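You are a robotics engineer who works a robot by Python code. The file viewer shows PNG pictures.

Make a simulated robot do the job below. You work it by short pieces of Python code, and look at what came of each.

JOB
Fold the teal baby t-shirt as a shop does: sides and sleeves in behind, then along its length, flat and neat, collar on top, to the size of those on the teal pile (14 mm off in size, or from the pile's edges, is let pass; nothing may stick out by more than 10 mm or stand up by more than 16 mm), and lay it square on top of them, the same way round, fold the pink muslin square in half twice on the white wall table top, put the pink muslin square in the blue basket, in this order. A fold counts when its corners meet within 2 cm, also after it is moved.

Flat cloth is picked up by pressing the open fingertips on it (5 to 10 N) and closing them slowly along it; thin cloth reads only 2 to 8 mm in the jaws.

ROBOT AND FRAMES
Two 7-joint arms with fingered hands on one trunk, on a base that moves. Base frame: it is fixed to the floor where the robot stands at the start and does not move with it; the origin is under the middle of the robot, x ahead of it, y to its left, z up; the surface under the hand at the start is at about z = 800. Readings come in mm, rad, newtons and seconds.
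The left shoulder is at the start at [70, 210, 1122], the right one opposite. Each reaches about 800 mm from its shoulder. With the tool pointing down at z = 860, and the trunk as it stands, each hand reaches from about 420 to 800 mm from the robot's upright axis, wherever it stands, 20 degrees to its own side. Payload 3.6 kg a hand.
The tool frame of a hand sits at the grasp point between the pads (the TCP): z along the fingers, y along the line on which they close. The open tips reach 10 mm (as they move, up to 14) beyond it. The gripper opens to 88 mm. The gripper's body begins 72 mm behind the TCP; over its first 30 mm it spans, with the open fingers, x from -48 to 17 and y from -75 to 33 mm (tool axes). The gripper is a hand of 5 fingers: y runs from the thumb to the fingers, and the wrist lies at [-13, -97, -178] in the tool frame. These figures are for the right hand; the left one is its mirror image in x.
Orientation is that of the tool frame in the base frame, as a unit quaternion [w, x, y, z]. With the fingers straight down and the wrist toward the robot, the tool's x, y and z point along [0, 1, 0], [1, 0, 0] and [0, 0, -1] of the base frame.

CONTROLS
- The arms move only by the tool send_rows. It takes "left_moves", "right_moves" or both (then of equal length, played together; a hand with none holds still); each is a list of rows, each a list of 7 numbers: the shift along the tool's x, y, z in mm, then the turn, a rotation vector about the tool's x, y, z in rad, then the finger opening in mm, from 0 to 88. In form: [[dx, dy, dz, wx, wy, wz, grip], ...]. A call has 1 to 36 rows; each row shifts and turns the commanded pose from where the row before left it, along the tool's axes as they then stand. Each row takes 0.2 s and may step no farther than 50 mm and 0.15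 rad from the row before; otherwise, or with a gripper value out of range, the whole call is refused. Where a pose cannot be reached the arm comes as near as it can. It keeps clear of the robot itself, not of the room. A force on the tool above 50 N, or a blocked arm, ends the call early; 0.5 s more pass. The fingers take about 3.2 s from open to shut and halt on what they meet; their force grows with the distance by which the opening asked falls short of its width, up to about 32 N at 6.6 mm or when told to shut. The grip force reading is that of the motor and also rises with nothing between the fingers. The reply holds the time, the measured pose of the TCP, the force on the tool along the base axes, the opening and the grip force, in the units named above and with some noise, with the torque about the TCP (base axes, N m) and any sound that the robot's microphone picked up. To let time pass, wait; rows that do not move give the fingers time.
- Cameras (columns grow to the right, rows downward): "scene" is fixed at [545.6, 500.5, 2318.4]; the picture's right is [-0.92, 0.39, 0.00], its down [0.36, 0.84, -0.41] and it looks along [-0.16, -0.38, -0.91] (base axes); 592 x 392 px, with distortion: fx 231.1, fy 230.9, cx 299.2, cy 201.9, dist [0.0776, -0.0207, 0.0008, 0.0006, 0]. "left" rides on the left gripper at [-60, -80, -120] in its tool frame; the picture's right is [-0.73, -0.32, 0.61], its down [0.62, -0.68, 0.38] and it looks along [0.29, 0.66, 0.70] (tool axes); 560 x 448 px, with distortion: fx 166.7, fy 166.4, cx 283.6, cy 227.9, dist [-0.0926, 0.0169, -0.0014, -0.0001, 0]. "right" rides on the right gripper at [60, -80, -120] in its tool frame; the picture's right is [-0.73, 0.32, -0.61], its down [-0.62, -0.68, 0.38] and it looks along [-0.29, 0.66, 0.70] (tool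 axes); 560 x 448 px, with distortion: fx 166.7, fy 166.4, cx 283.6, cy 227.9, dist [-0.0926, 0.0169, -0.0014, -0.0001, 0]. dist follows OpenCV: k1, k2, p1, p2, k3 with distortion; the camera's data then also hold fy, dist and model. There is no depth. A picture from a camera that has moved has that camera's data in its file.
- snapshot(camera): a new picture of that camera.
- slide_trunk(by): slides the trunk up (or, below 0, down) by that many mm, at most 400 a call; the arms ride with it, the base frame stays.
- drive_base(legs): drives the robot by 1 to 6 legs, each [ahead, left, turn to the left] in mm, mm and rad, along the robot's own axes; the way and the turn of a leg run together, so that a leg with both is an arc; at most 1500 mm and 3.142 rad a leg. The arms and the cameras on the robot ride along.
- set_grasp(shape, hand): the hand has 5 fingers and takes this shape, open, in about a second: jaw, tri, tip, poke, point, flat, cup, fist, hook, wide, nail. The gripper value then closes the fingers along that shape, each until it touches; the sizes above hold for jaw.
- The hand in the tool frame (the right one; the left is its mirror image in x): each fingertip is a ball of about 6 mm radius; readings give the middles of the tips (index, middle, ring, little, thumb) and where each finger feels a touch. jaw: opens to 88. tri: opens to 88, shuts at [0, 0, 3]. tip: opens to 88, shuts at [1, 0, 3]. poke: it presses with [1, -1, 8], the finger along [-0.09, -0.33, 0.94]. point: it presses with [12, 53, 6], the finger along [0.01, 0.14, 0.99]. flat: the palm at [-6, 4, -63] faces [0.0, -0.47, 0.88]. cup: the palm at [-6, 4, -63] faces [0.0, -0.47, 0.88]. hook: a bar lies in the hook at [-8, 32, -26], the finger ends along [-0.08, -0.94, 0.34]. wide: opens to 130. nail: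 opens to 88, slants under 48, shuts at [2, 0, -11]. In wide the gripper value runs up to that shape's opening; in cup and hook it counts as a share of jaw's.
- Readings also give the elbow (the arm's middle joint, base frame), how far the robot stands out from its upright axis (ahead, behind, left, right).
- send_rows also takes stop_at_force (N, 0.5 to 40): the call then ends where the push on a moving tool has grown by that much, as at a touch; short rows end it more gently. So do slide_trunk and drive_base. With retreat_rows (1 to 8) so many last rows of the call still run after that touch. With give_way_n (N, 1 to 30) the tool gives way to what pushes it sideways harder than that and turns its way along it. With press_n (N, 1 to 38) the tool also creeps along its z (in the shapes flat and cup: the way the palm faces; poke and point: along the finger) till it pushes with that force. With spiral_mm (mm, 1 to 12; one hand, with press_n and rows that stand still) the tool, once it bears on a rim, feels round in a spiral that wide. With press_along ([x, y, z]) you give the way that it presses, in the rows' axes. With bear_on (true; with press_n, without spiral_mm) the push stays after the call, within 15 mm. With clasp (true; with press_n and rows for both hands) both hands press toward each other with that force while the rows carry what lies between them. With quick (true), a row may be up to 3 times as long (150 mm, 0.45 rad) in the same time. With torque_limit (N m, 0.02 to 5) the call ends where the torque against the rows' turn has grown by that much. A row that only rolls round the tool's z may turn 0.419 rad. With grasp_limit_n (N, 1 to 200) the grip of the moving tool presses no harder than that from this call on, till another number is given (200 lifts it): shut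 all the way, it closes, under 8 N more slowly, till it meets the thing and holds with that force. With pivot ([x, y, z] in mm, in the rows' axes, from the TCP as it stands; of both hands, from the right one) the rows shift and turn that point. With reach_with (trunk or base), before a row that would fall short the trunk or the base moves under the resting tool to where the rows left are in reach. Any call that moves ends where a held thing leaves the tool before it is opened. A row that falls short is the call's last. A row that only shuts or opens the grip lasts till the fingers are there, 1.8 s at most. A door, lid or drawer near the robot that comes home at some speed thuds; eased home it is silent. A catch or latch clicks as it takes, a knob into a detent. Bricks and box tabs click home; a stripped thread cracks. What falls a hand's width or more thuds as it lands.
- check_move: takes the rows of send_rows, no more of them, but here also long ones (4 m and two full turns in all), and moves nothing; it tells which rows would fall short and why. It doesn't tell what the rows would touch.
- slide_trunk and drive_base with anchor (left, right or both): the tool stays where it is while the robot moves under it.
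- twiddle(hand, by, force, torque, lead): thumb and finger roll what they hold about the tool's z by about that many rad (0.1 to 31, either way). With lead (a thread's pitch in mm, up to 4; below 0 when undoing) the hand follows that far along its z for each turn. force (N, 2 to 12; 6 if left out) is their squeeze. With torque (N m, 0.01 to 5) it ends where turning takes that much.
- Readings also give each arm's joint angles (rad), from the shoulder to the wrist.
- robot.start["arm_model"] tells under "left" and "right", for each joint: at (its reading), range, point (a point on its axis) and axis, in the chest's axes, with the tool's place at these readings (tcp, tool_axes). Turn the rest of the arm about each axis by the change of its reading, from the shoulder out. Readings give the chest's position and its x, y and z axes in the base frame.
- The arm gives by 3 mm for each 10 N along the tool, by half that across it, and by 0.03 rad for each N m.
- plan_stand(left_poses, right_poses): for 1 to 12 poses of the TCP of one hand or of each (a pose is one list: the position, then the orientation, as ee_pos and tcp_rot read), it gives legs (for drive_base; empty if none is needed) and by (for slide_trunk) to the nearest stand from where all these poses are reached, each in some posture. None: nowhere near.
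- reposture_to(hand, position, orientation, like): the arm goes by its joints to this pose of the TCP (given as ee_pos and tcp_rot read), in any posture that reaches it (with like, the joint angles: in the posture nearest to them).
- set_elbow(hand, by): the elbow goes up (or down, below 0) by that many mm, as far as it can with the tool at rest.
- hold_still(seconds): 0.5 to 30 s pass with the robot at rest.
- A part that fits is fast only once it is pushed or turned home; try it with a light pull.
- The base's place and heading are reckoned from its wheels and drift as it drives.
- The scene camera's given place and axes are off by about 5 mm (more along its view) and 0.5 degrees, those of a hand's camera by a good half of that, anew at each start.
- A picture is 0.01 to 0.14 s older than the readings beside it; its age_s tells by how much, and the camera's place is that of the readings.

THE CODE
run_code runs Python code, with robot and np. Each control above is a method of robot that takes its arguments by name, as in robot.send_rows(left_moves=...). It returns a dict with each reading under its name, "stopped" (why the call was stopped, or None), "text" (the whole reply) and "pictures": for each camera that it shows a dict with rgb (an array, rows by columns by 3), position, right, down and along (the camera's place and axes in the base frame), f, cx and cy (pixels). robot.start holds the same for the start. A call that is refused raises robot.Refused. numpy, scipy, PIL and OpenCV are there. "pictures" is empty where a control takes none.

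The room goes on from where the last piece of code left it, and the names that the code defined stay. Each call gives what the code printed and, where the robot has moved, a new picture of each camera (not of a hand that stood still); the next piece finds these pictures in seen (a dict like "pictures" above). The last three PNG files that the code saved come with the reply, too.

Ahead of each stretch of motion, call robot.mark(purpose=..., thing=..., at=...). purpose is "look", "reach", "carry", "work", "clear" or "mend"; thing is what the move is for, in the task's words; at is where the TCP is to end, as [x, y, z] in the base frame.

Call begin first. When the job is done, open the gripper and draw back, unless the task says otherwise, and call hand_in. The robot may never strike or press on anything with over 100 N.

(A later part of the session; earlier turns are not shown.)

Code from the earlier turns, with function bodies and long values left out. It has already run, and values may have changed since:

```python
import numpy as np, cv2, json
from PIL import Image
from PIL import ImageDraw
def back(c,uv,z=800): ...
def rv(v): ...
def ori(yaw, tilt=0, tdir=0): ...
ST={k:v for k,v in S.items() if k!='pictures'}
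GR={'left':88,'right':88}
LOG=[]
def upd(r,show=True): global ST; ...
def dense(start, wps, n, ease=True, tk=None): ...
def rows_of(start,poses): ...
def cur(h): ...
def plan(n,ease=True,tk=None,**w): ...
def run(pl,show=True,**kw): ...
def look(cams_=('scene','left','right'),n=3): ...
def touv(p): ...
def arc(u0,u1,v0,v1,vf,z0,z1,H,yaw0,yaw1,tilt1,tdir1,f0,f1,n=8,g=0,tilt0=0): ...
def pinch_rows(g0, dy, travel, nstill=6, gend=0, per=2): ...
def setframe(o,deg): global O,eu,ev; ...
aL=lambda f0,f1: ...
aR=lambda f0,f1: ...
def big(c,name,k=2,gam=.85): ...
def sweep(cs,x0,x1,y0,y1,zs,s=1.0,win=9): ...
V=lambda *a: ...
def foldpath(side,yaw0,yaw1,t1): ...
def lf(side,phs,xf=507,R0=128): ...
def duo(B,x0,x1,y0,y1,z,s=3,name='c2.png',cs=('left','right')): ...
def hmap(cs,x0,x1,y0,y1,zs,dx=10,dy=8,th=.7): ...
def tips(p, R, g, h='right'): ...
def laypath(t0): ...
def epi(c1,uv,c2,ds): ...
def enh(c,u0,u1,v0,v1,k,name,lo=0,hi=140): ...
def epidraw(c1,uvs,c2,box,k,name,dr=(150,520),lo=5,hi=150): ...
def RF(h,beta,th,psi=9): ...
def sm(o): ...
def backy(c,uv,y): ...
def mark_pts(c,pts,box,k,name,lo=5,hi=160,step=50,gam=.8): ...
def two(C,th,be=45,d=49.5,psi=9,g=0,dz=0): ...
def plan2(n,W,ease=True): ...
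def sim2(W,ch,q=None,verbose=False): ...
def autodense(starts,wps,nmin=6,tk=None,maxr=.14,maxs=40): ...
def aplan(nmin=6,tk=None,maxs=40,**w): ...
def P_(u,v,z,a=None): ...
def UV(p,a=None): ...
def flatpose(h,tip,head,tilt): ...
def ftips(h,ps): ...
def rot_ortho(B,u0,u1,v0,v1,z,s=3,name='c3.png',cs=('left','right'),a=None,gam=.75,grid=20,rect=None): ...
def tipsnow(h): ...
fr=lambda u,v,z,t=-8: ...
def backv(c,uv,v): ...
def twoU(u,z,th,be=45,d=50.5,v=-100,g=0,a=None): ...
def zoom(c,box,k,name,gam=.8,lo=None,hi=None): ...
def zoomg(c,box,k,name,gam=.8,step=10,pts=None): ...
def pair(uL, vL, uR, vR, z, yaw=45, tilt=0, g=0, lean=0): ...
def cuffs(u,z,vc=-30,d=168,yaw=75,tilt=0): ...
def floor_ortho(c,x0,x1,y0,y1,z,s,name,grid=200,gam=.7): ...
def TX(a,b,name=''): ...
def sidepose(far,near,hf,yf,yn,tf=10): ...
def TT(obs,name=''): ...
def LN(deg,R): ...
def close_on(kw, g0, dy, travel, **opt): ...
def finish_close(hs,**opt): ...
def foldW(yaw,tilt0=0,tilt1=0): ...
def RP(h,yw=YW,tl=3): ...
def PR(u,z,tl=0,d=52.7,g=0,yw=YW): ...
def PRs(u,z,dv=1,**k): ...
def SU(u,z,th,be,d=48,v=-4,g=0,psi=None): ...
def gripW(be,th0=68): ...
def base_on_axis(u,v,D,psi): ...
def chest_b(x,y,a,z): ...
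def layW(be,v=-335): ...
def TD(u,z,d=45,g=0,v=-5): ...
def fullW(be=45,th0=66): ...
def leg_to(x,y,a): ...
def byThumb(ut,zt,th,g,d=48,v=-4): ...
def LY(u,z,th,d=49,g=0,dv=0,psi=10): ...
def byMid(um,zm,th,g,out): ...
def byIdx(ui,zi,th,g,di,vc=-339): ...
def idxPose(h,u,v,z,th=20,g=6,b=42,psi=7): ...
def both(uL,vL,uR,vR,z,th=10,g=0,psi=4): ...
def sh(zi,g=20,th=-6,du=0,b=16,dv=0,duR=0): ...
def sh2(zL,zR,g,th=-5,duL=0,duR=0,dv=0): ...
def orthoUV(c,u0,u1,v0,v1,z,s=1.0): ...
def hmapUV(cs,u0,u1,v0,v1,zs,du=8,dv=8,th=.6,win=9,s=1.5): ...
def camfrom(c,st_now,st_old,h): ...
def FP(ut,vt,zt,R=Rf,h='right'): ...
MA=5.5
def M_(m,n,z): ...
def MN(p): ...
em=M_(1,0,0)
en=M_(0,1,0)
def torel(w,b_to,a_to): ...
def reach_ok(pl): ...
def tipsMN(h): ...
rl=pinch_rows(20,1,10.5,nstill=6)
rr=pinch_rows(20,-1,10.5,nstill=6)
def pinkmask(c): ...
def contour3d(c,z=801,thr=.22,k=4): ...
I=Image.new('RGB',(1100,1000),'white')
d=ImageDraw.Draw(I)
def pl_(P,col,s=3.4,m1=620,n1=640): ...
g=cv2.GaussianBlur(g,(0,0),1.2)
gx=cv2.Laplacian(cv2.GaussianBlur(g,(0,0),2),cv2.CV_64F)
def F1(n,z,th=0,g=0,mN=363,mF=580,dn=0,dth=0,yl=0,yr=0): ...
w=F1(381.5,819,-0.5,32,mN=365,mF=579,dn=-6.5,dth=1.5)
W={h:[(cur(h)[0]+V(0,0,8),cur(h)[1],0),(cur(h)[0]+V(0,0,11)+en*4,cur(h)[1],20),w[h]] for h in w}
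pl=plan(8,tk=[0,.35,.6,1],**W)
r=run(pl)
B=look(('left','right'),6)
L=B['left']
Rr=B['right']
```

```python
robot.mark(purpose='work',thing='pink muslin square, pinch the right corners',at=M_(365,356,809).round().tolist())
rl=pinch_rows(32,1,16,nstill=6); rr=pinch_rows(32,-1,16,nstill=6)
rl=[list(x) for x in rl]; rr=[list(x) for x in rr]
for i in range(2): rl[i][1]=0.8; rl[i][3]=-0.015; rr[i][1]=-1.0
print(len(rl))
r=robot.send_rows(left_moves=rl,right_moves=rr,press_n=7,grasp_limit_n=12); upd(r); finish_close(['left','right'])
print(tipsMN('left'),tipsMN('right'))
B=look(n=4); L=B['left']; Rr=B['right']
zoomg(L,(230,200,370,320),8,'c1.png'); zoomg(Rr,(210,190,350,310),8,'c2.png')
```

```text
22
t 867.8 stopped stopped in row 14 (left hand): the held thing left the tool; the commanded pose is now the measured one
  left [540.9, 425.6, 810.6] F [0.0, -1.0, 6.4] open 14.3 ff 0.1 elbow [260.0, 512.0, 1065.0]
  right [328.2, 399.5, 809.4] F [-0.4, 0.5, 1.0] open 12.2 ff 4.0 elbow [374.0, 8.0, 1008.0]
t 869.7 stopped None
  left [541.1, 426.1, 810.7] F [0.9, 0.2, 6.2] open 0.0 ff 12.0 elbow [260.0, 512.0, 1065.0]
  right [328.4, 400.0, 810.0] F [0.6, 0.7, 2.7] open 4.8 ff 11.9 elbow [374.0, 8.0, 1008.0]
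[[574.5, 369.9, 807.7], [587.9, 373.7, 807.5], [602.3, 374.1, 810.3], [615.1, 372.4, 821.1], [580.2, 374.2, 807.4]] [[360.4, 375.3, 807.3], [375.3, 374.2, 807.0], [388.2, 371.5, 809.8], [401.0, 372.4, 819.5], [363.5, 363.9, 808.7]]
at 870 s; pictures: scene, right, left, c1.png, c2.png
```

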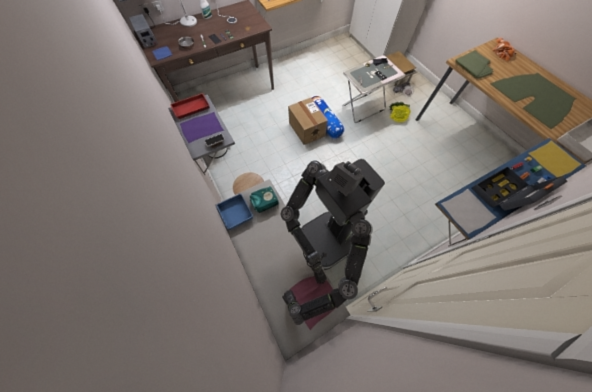

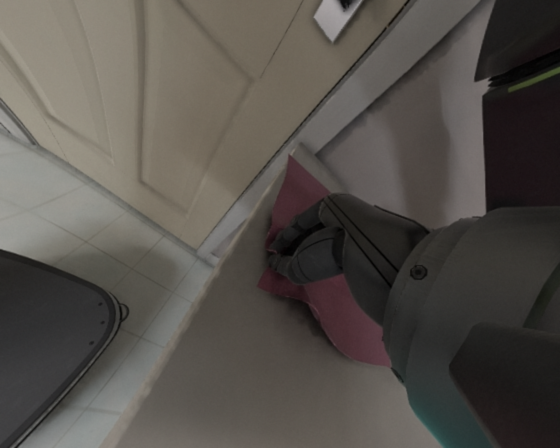

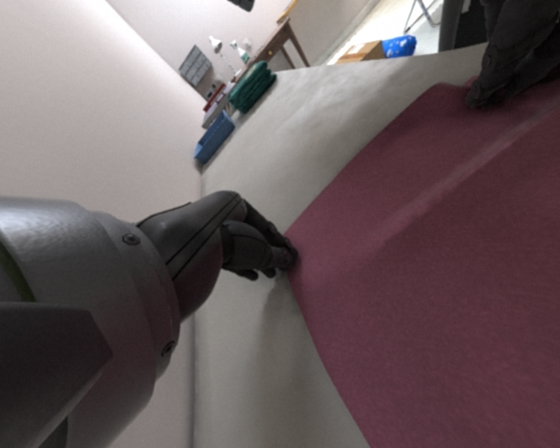

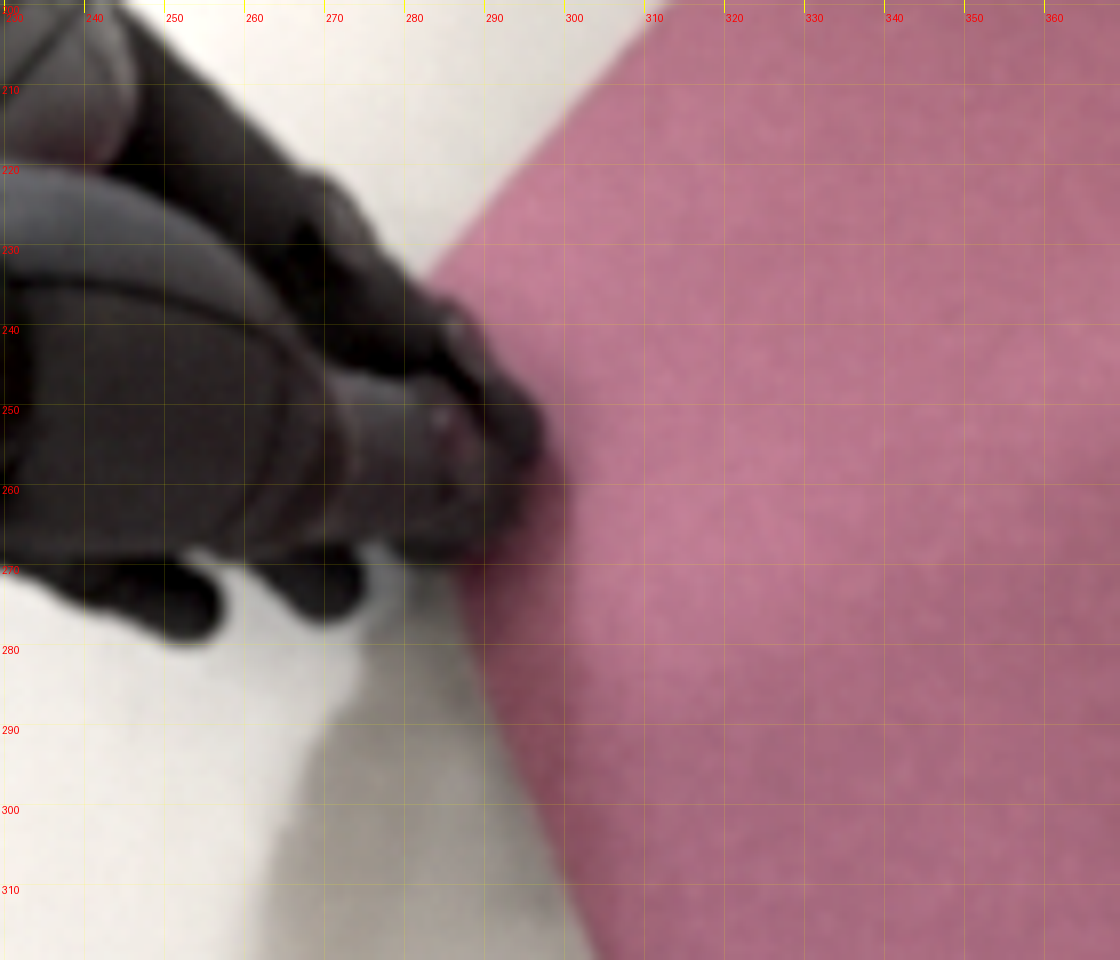

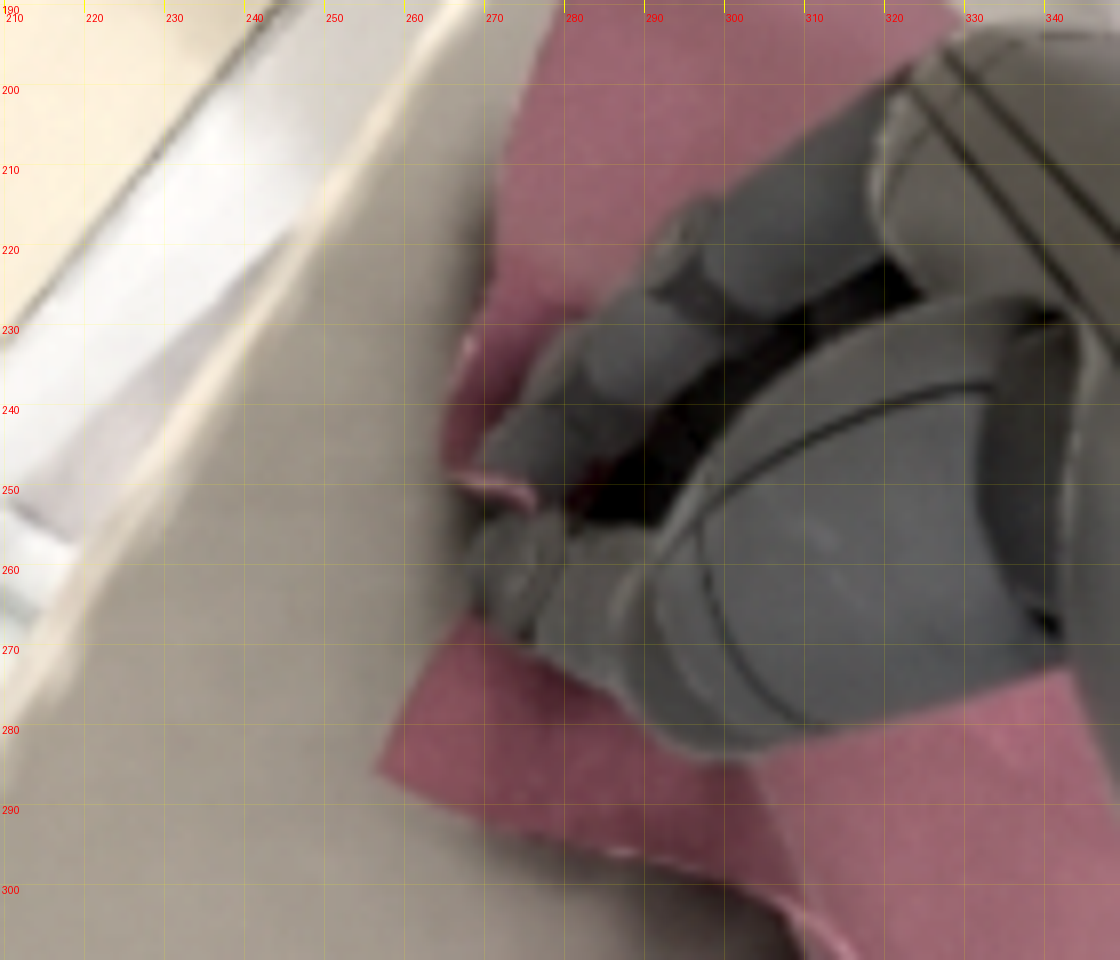

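```python
B=look(('left','right'),8); L=B['left']; Rr=B['right']
rot_ortho(B,320,620,300,440,801,s=3.2,name='c3.png',cs=('left','right'),a=MA)
big(L,'c1.png'); zoomg(Rr,(230,130,420,380),4,'c2.png')
for s in LOG[-3:]: print(s['t'],s['left_fingertips'],s['right_fingertips'])
```

```text
862.7 [[-4.8, 22.6, 4.8], [9.0, 21.5, 2.9], [22.7, 23.0, -0.3], [34.9, 23.9, -10.2], [0.2, -23.0, 1.7]] [[5.1, 21.2, 3.4], [-10.5, 22.4, 3.0], [-23.2, 21.6, 0.5], [-36.5, 23.3, -11.6], [0.0, -23.7, 2.4]]
867.8 [[-5.0, 13.7, 3.7], [8.8, 15.7, 3.7], [22.4, 14.3, -0.1], [36.3, 16.5, -10.0], [-0.7, -11.2, 1.7]] [[4.2, 10.4, 2.1], [-9.0, 11.4, 2.8], [-22.9, 8.7, 0.1], [-36.2, 10.6, -9.6], [1.1, -6.6, 1.3]]
869.7 [[-4.9, 2.3, 3.1], [8.5, -1.5, 3.1], [22.9, -1.8, 0.3], [35.6, 0.3, -10.5], [0.8, -2.0, 3.2]] [[4.8, 8.5, 2.9], [-10.1, 7.5, 3.2], [-23.0, 4.9, 0.3], [-35.7, 6.0, -9.5], [1.7, -2.8, 1.2]]
at 870 s; pictures: c3.png, c1.png, c2.png
```

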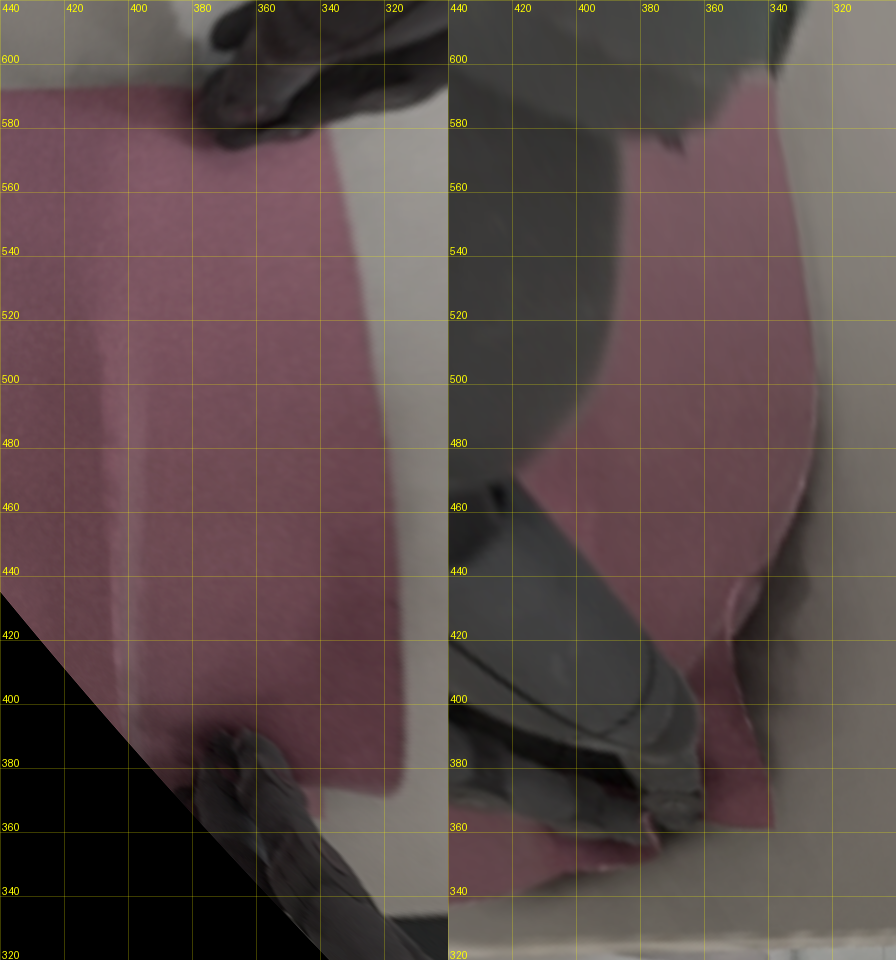

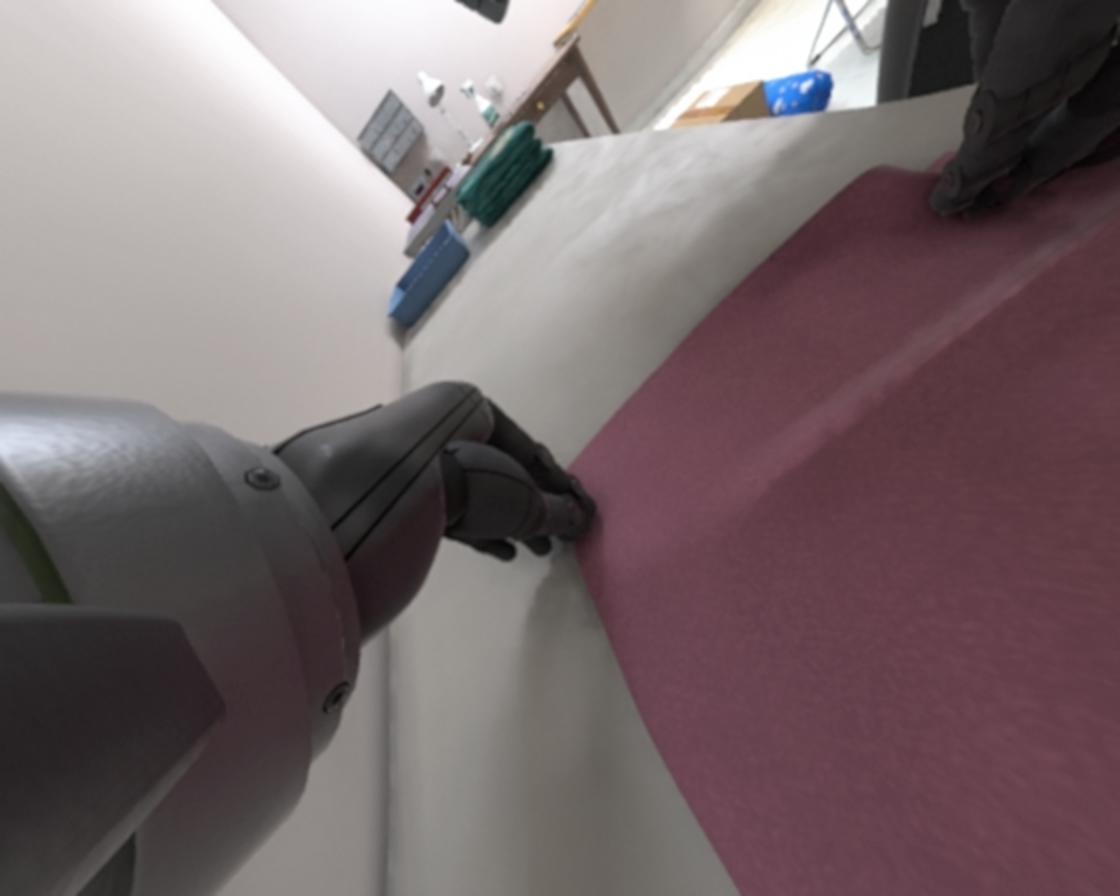

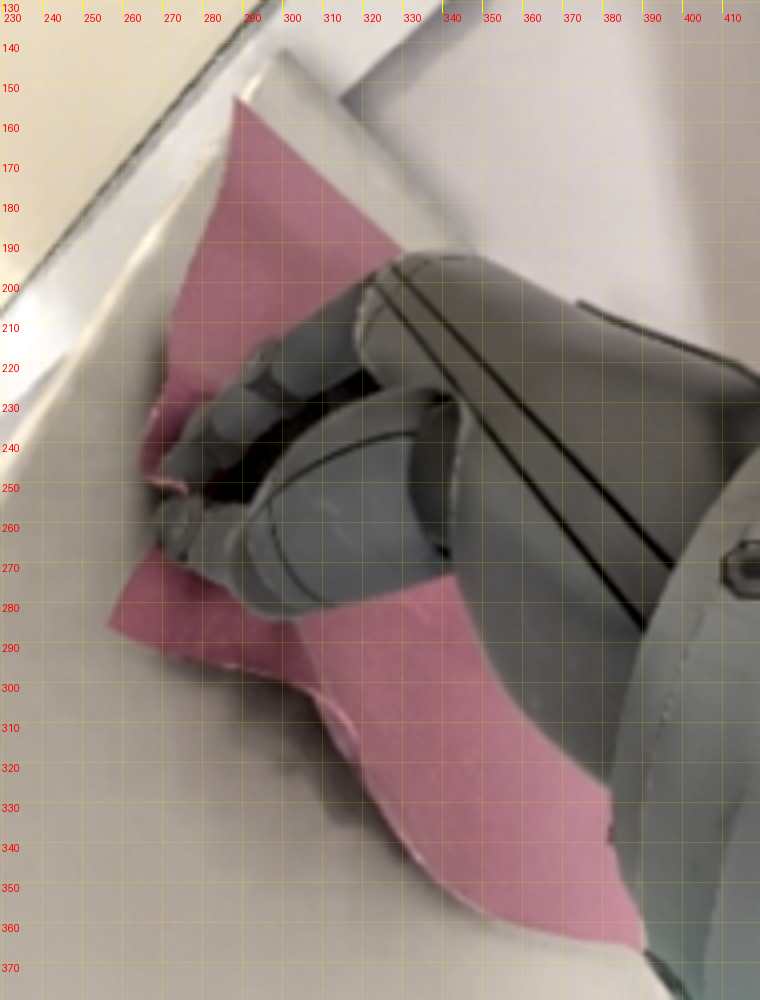

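```python
p,R,_=cur('right')
tg=(M_(402,372,816),ori(MA+90,1,MA+90),22)
pl={'right':[(p+V(0,0,.5),R,30),(p+V(0,0,1),R,30),(p+V(0,0,2),R,30),(p+V(0,0,5),R,30)]}
pl['right']+=dense(pl['right'][-1],[(p+V(0,0,22)+em*12,R,30),(M_(398,372,828),tg[1],24),tg],8,True,None)
assert reach_ok(pl)
robot.mark(purpose='mend',thing='pink muslin square',at=tg[0].round().tolist())
r=run(pl)
print(tipsMN('left'),tipsMN('right'))
B=look(n=6); L=B['left']; Rr=B['right']
rot_ortho(B,300,620,280,620,801,s=1.7,name='c3.png',cs=('left','right','scene'),a=MA)
big(Rr,'c2.png')
```

```text
t 873.2 stopped None
  left [541.0, 426.2, 810.8] F [0.9, 0.0, 6.2] open 0.0 ff 12.5 elbow [260.0, 512.0, 1065.0]
  right [364.2, 408.9, 814.9] F [0.3, 0.2, 0.8] open 21.8 ff 0.0 elbow [375.0, 17.0, 1018.0]
  err right [-0.3  0.1 -1.1] deg 0.2
[[574.5, 370.0, 807.8], [587.9, 373.8, 807.6], [602.3, 374.2, 810.4], [615.0, 372.5, 821.2], [580.5, 373.7, 807.4]] [[396.9, 389.7, 812.1], [410.6, 388.7, 811.9], [423.8, 389.7, 814.5], [437.1, 391.7, 826.5], [401.3, 354.7, 810.9]]
at 873 s; pictures: scene, right, c3.png, c2.png
```

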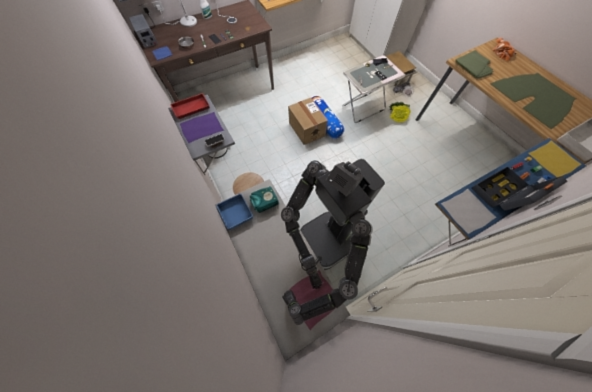

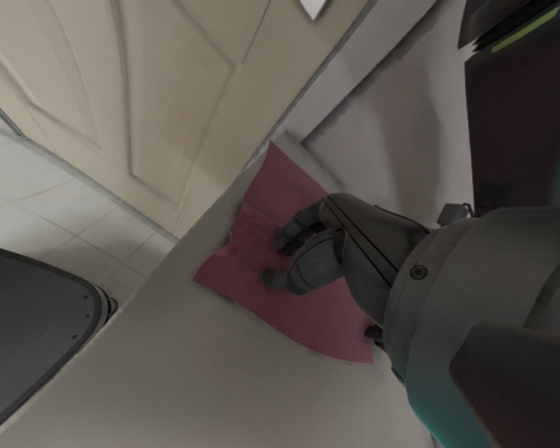

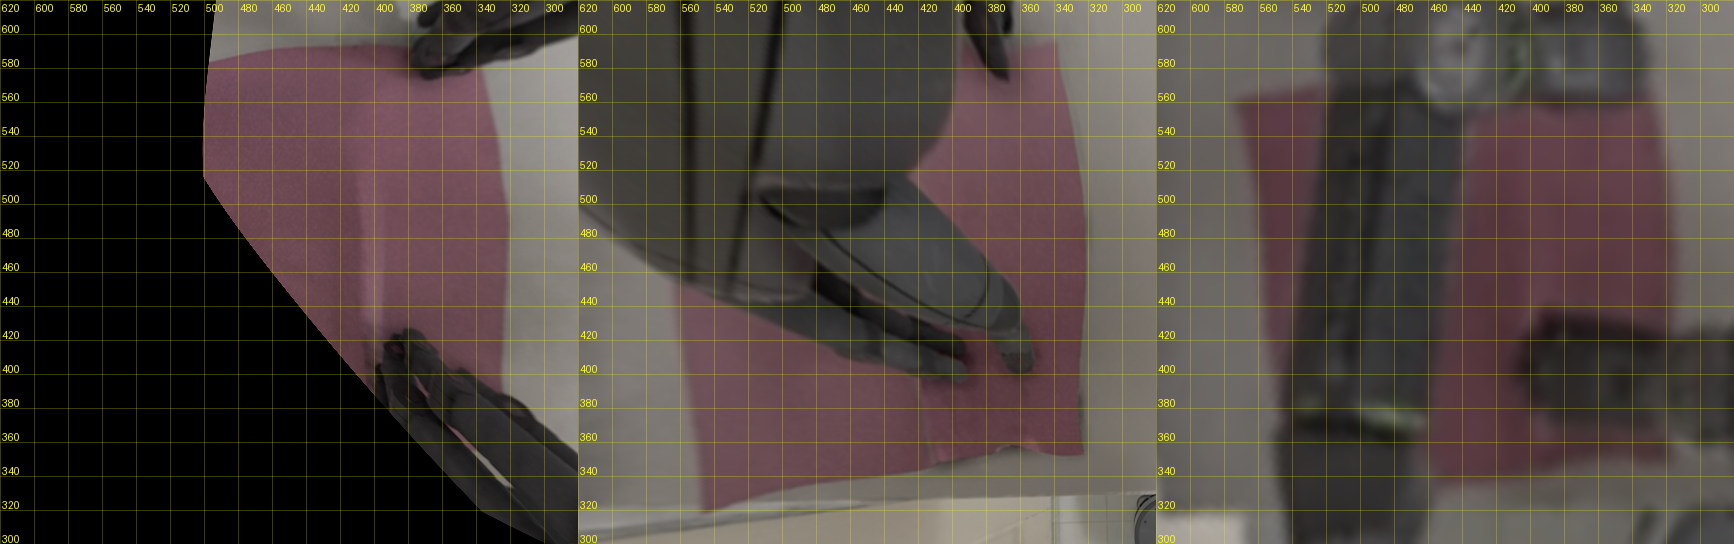

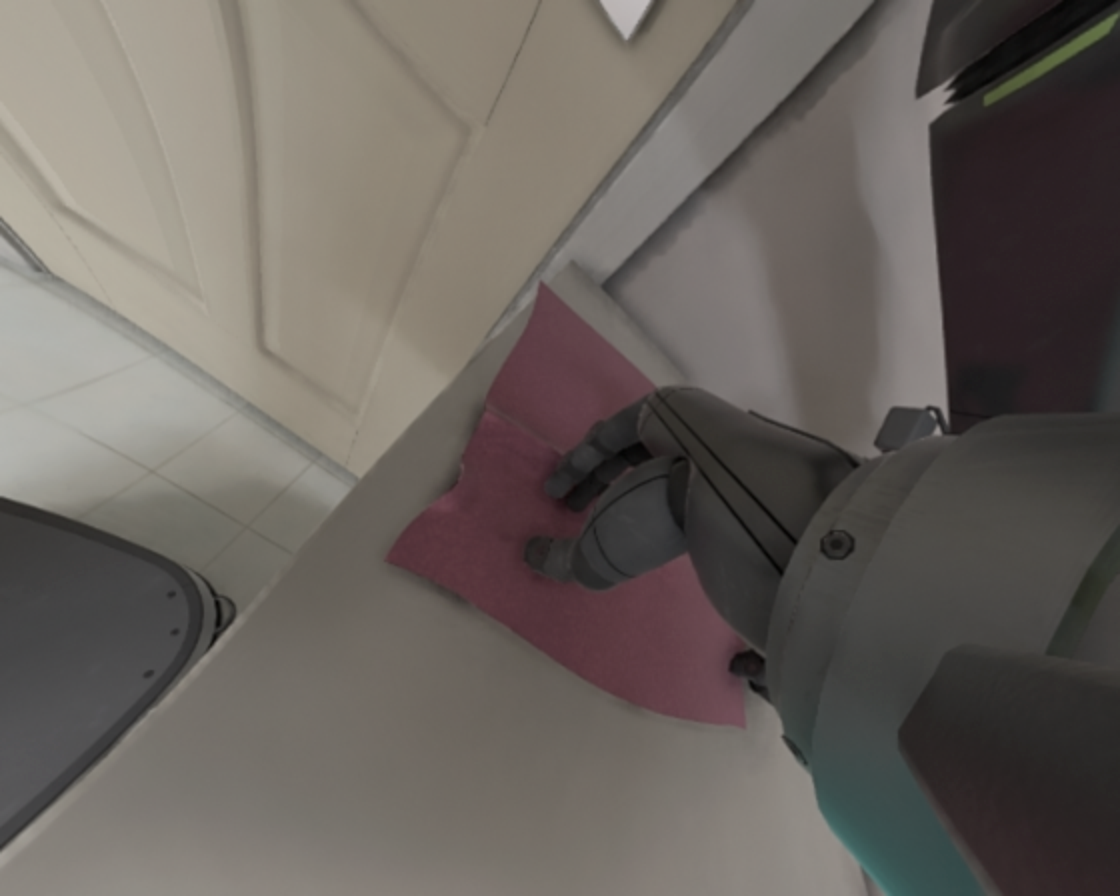

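```python
zoomg(L,(260,20,500,100),5,'c1.png',gam=1.5); zoomg(Rr,(0,130,300,448),3,'c2.png',gam=1.0)
rot_ortho(B,280,400,-300,400,800,s=1.3,name='c3.png',cs=('left',),a=MA)
I1=Image.open('c3.png').copy(); rot_ortho(B,280,400,-300,400,800,s=1.3,name='c3.png',cs=('right',),a=MA); I2=Image.open('c3.png').copy()
I=Image.new('RGB',(I1.size[0],I1.size[1]*2)); I.paste(I1,(0,0)); I.paste(I2,(0,I1.size[1])); I.resize((int(I.size[0]*1.3),int(I.size[1]*1.3))).save('c3.png')
```

```text
at 873 s; pictures: c1.png, c2.png, c3.png
```

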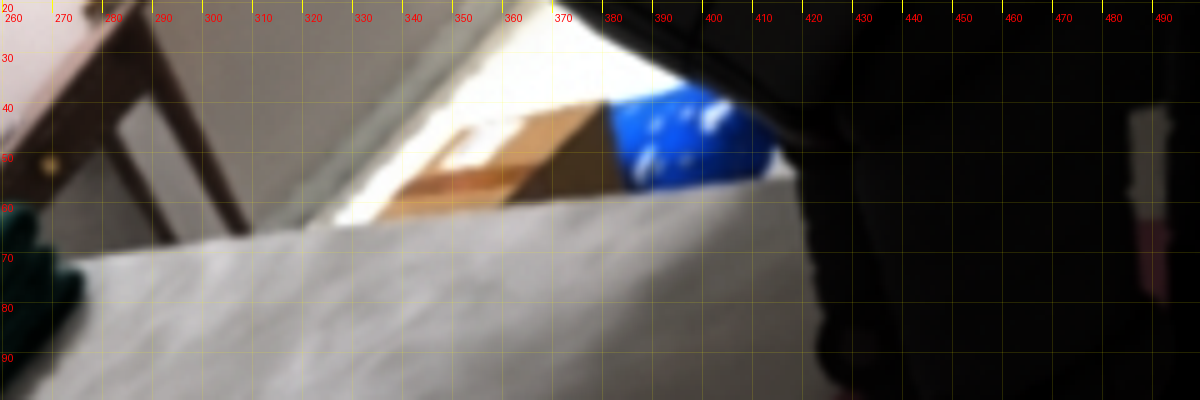

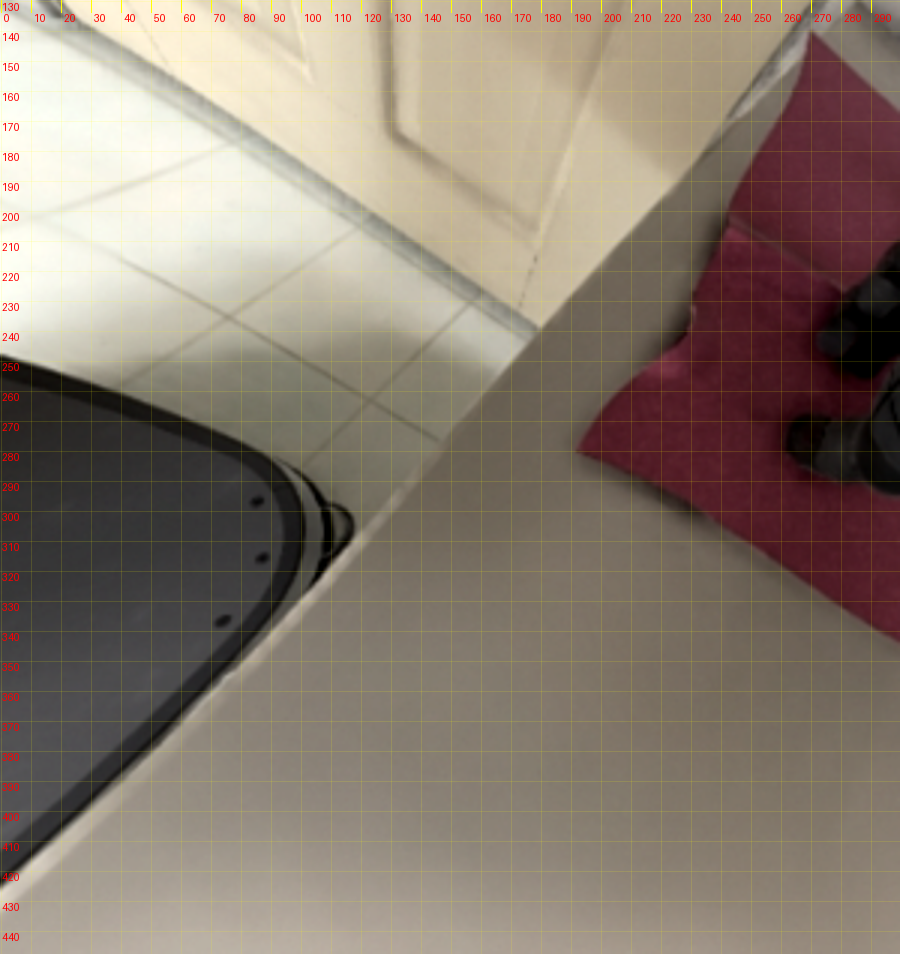

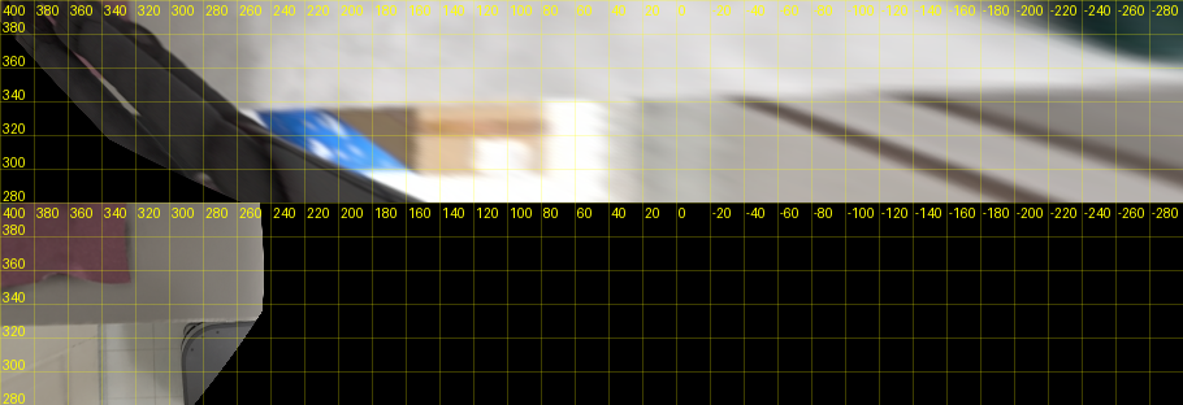

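```python
pL,RL,_=cur('left'); pR,RR_,_=cur('right')
Q=rv([0,0,np.radians(-2)])
zL=pL[2]; zR=pR[2]
W={'left':[(M_(566,300,zL),RL,0),(M_(550,190,zL),Q@RL,0),(M_(547,-4,zL),Q@RL,0)],
   'right':[(M_(388,302,zR),RR_,22),(M_(372,196,zR),Q@RR_,22),(M_(369,2,zR),Q@RR_,22)]}
pl=plan(26,tk=[0,74,182,376],**W)
for h in pl: pl[h]=[cur(h)]*4+pl[h]
ok=reach_ok(pl); print(ok)
print(np.round([np.linalg.norm(a[0]-b[0]) for a,b in zip(pl['left'],pl['right'])],1))
rowsL=rows_of(cur('left'),pl['left']); rowsR=rows_of(cur('right'),pl['right']); print(np.round(np.array(rowsL)[:,1],1))
```

```text
True
[177.7 177.7 177.7 177.7 177.7 177.7 177.8 177.8 177.9 177.9 178.  178.1 178.1 178.1 178.2 178.2 178.1 178.1 178.1 178.1 178.1 178.2 178.2 178.2 178.2 178.2
 178.2 178.2 178.2 178.1]
[ 0.   0.   0.   0.   3.6  4.2  5.4  7.1  9.2 11.6 14.2 16.9 19.6 22.  24.  25.2 25.6 25.4 24.7 23.5 21.7 19.5 17.  14.4 11.8  9.3  7.2  5.5  4.3  3.7]
at 873 s; pictures: scene
```

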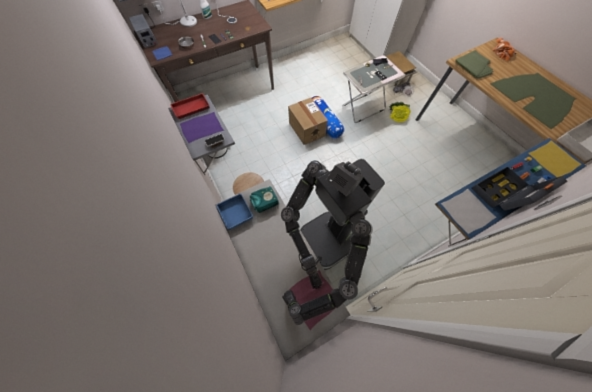

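```python
robot.mark(purpose='carry',thing='pink muslin square, slide it clear of the wall',at=M_(369,2,810).round().tolist())
r=run(pl,press_n=5)
print(tipsMN('left'),tipsMN('right'),ST['chest position'])
B=look(n=6); L=B['left']; Rr=B['right']
rot_ortho(B,280,620,-90,260,801,s=1.7,name='c3.png',cs=('left','right','scene'),a=MA)
big(Rr,'c2.png')
```

```text
t 879.9 stopped None
  left [544.1, 47.0, 810.4] F [0.3, 1.1, 4.6] open 0.0 ff 12.1 elbow [343.0, 355.0, 1027.0]
  right [367.1, 36.2, 810.7] F [-0.7, 1.9, 7.6] open 23.8 ff 0.1 elbow [341.0, -343.0, 1058.0]
  err left [-0.8 -1.4 -0.4] deg 0.1
  err right [-0.  -1.2 -4.2] deg 0.2
[[540.7, -8.6, 806.7], [554.6, -3.0, 807.4], [569.0, -4.4, 810.0], [581.7, -6.5, 820.9], [547.2, -4.1, 807.1]] [[365.3, 18.6, 807.7], [378.3, 17.1, 807.7], [393.8, 17.4, 809.4], [404.9, 19.3, 822.1], [368.1, -19.8, 807.5]] [48.0, 67.3, 1170.3]
at 880 s; pictures: scene, right, left, c3.png, c2.png
```

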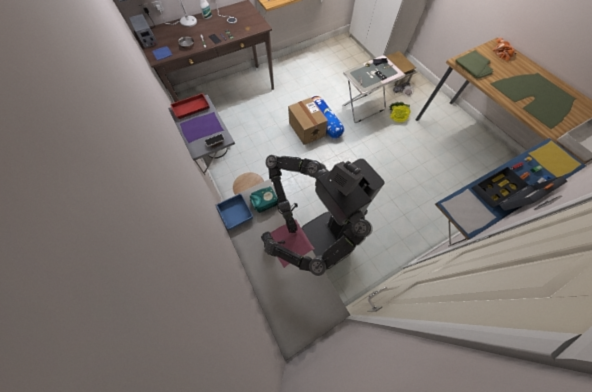

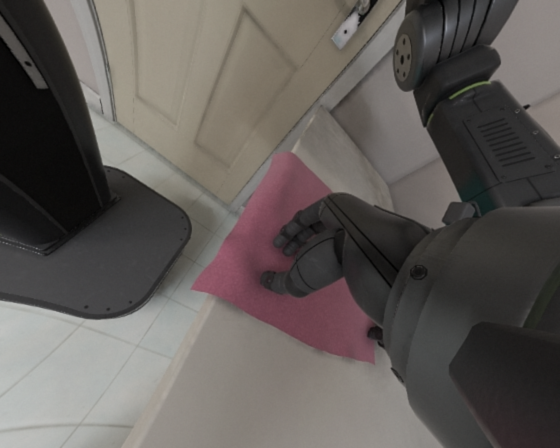

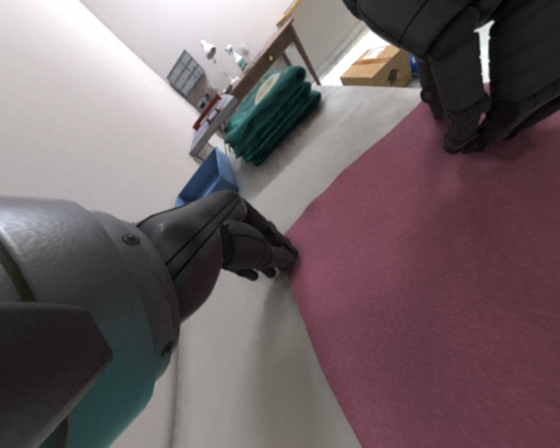

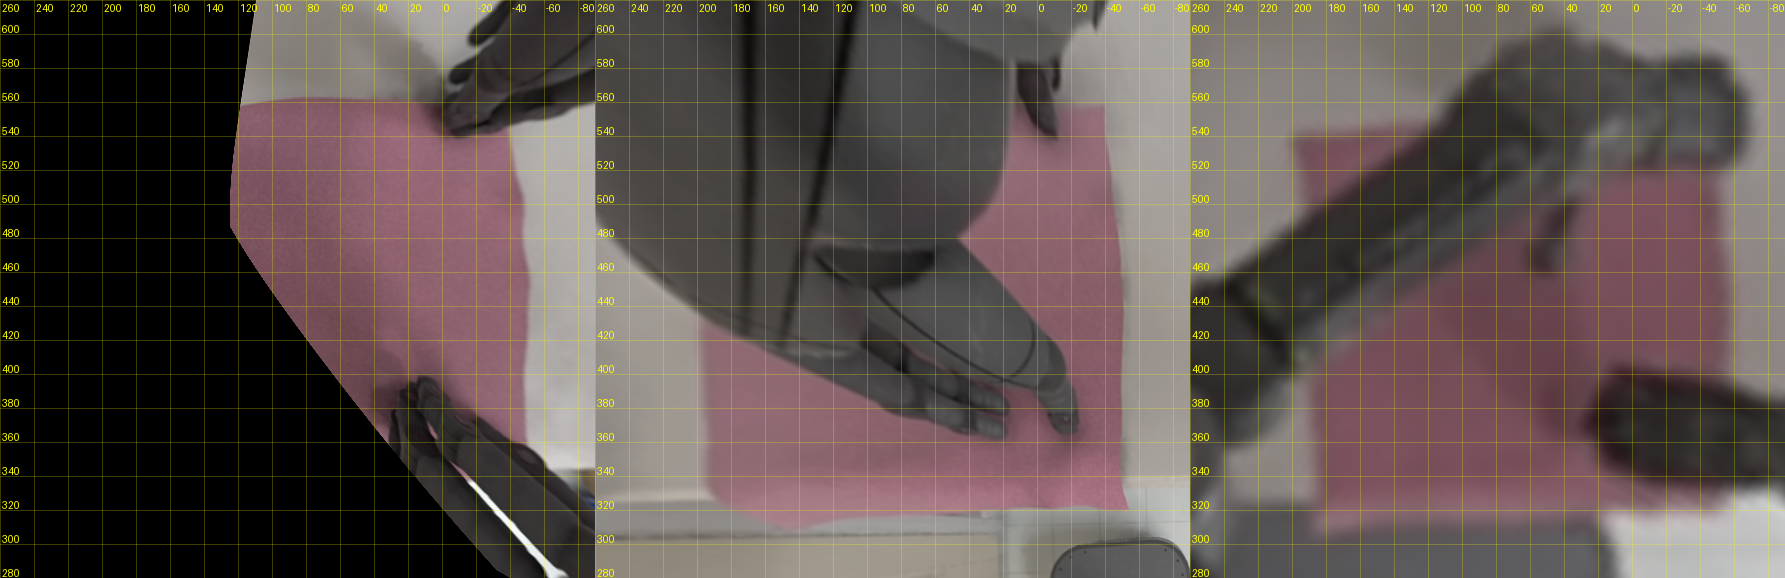

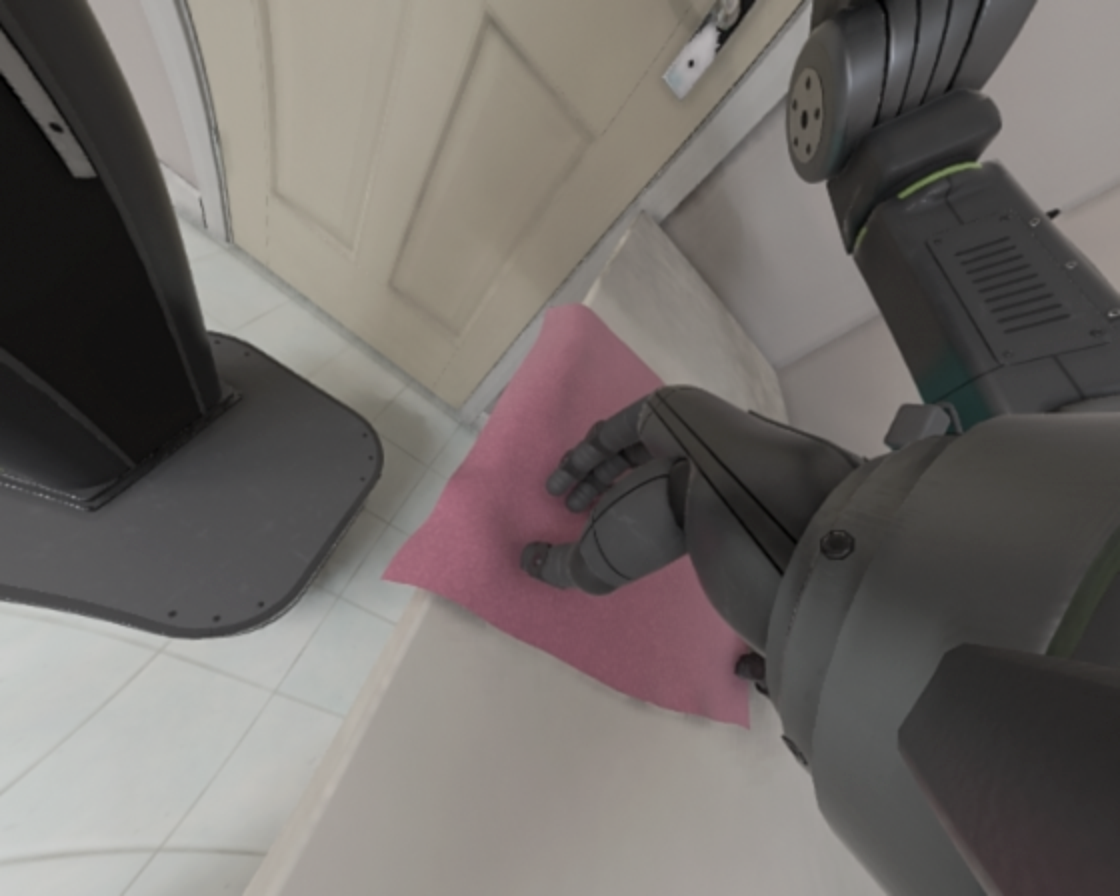

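```python
pL,RL,_=cur('left'); pR,RR_,_=cur('right')
Q=rv([0,0,np.radians(-3.2)])
W={'left':[(pR+Q@(pL-pR)-en*2,Q@RL,0)],'right':[(pR-en*2,Q@RR_,GR['right'])]}
pl=plan(6,**W)
assert reach_ok(pl)
r=run(pl,press_n=5)
B=look(n=6); L=B['left']; Rr=B['right']
rot_ortho(B,280,620,-90,260,801,s=1.7,name='c3.png',cs=('left','right','scene'),a=MA)
zoomg(Rr,(170,130,400,380),4,'c2.png')
print(MN(Rr['position']))
```

```text
t 881.5 stopped None
  left [545.1, 34.5, 810.5] F [0.3, 0.8, 3.1] open 0.0 ff 12.4 elbow [347.0, 340.0, 1028.0]
  right [367.3, 34.0, 810.8] F [0.5, 0.5, 4.7] open 20.7 ff 0.0 elbow [335.1, -347.0, 1057.0]
  err left [ 0.5 -0.6  0.1] deg 0.2
  err right [ 0.  -0.2  0.1] deg 0.1
[302.7 -76.2 929.1]
at 882 s; pictures: scene, right, left, c3.png, c2.png
```

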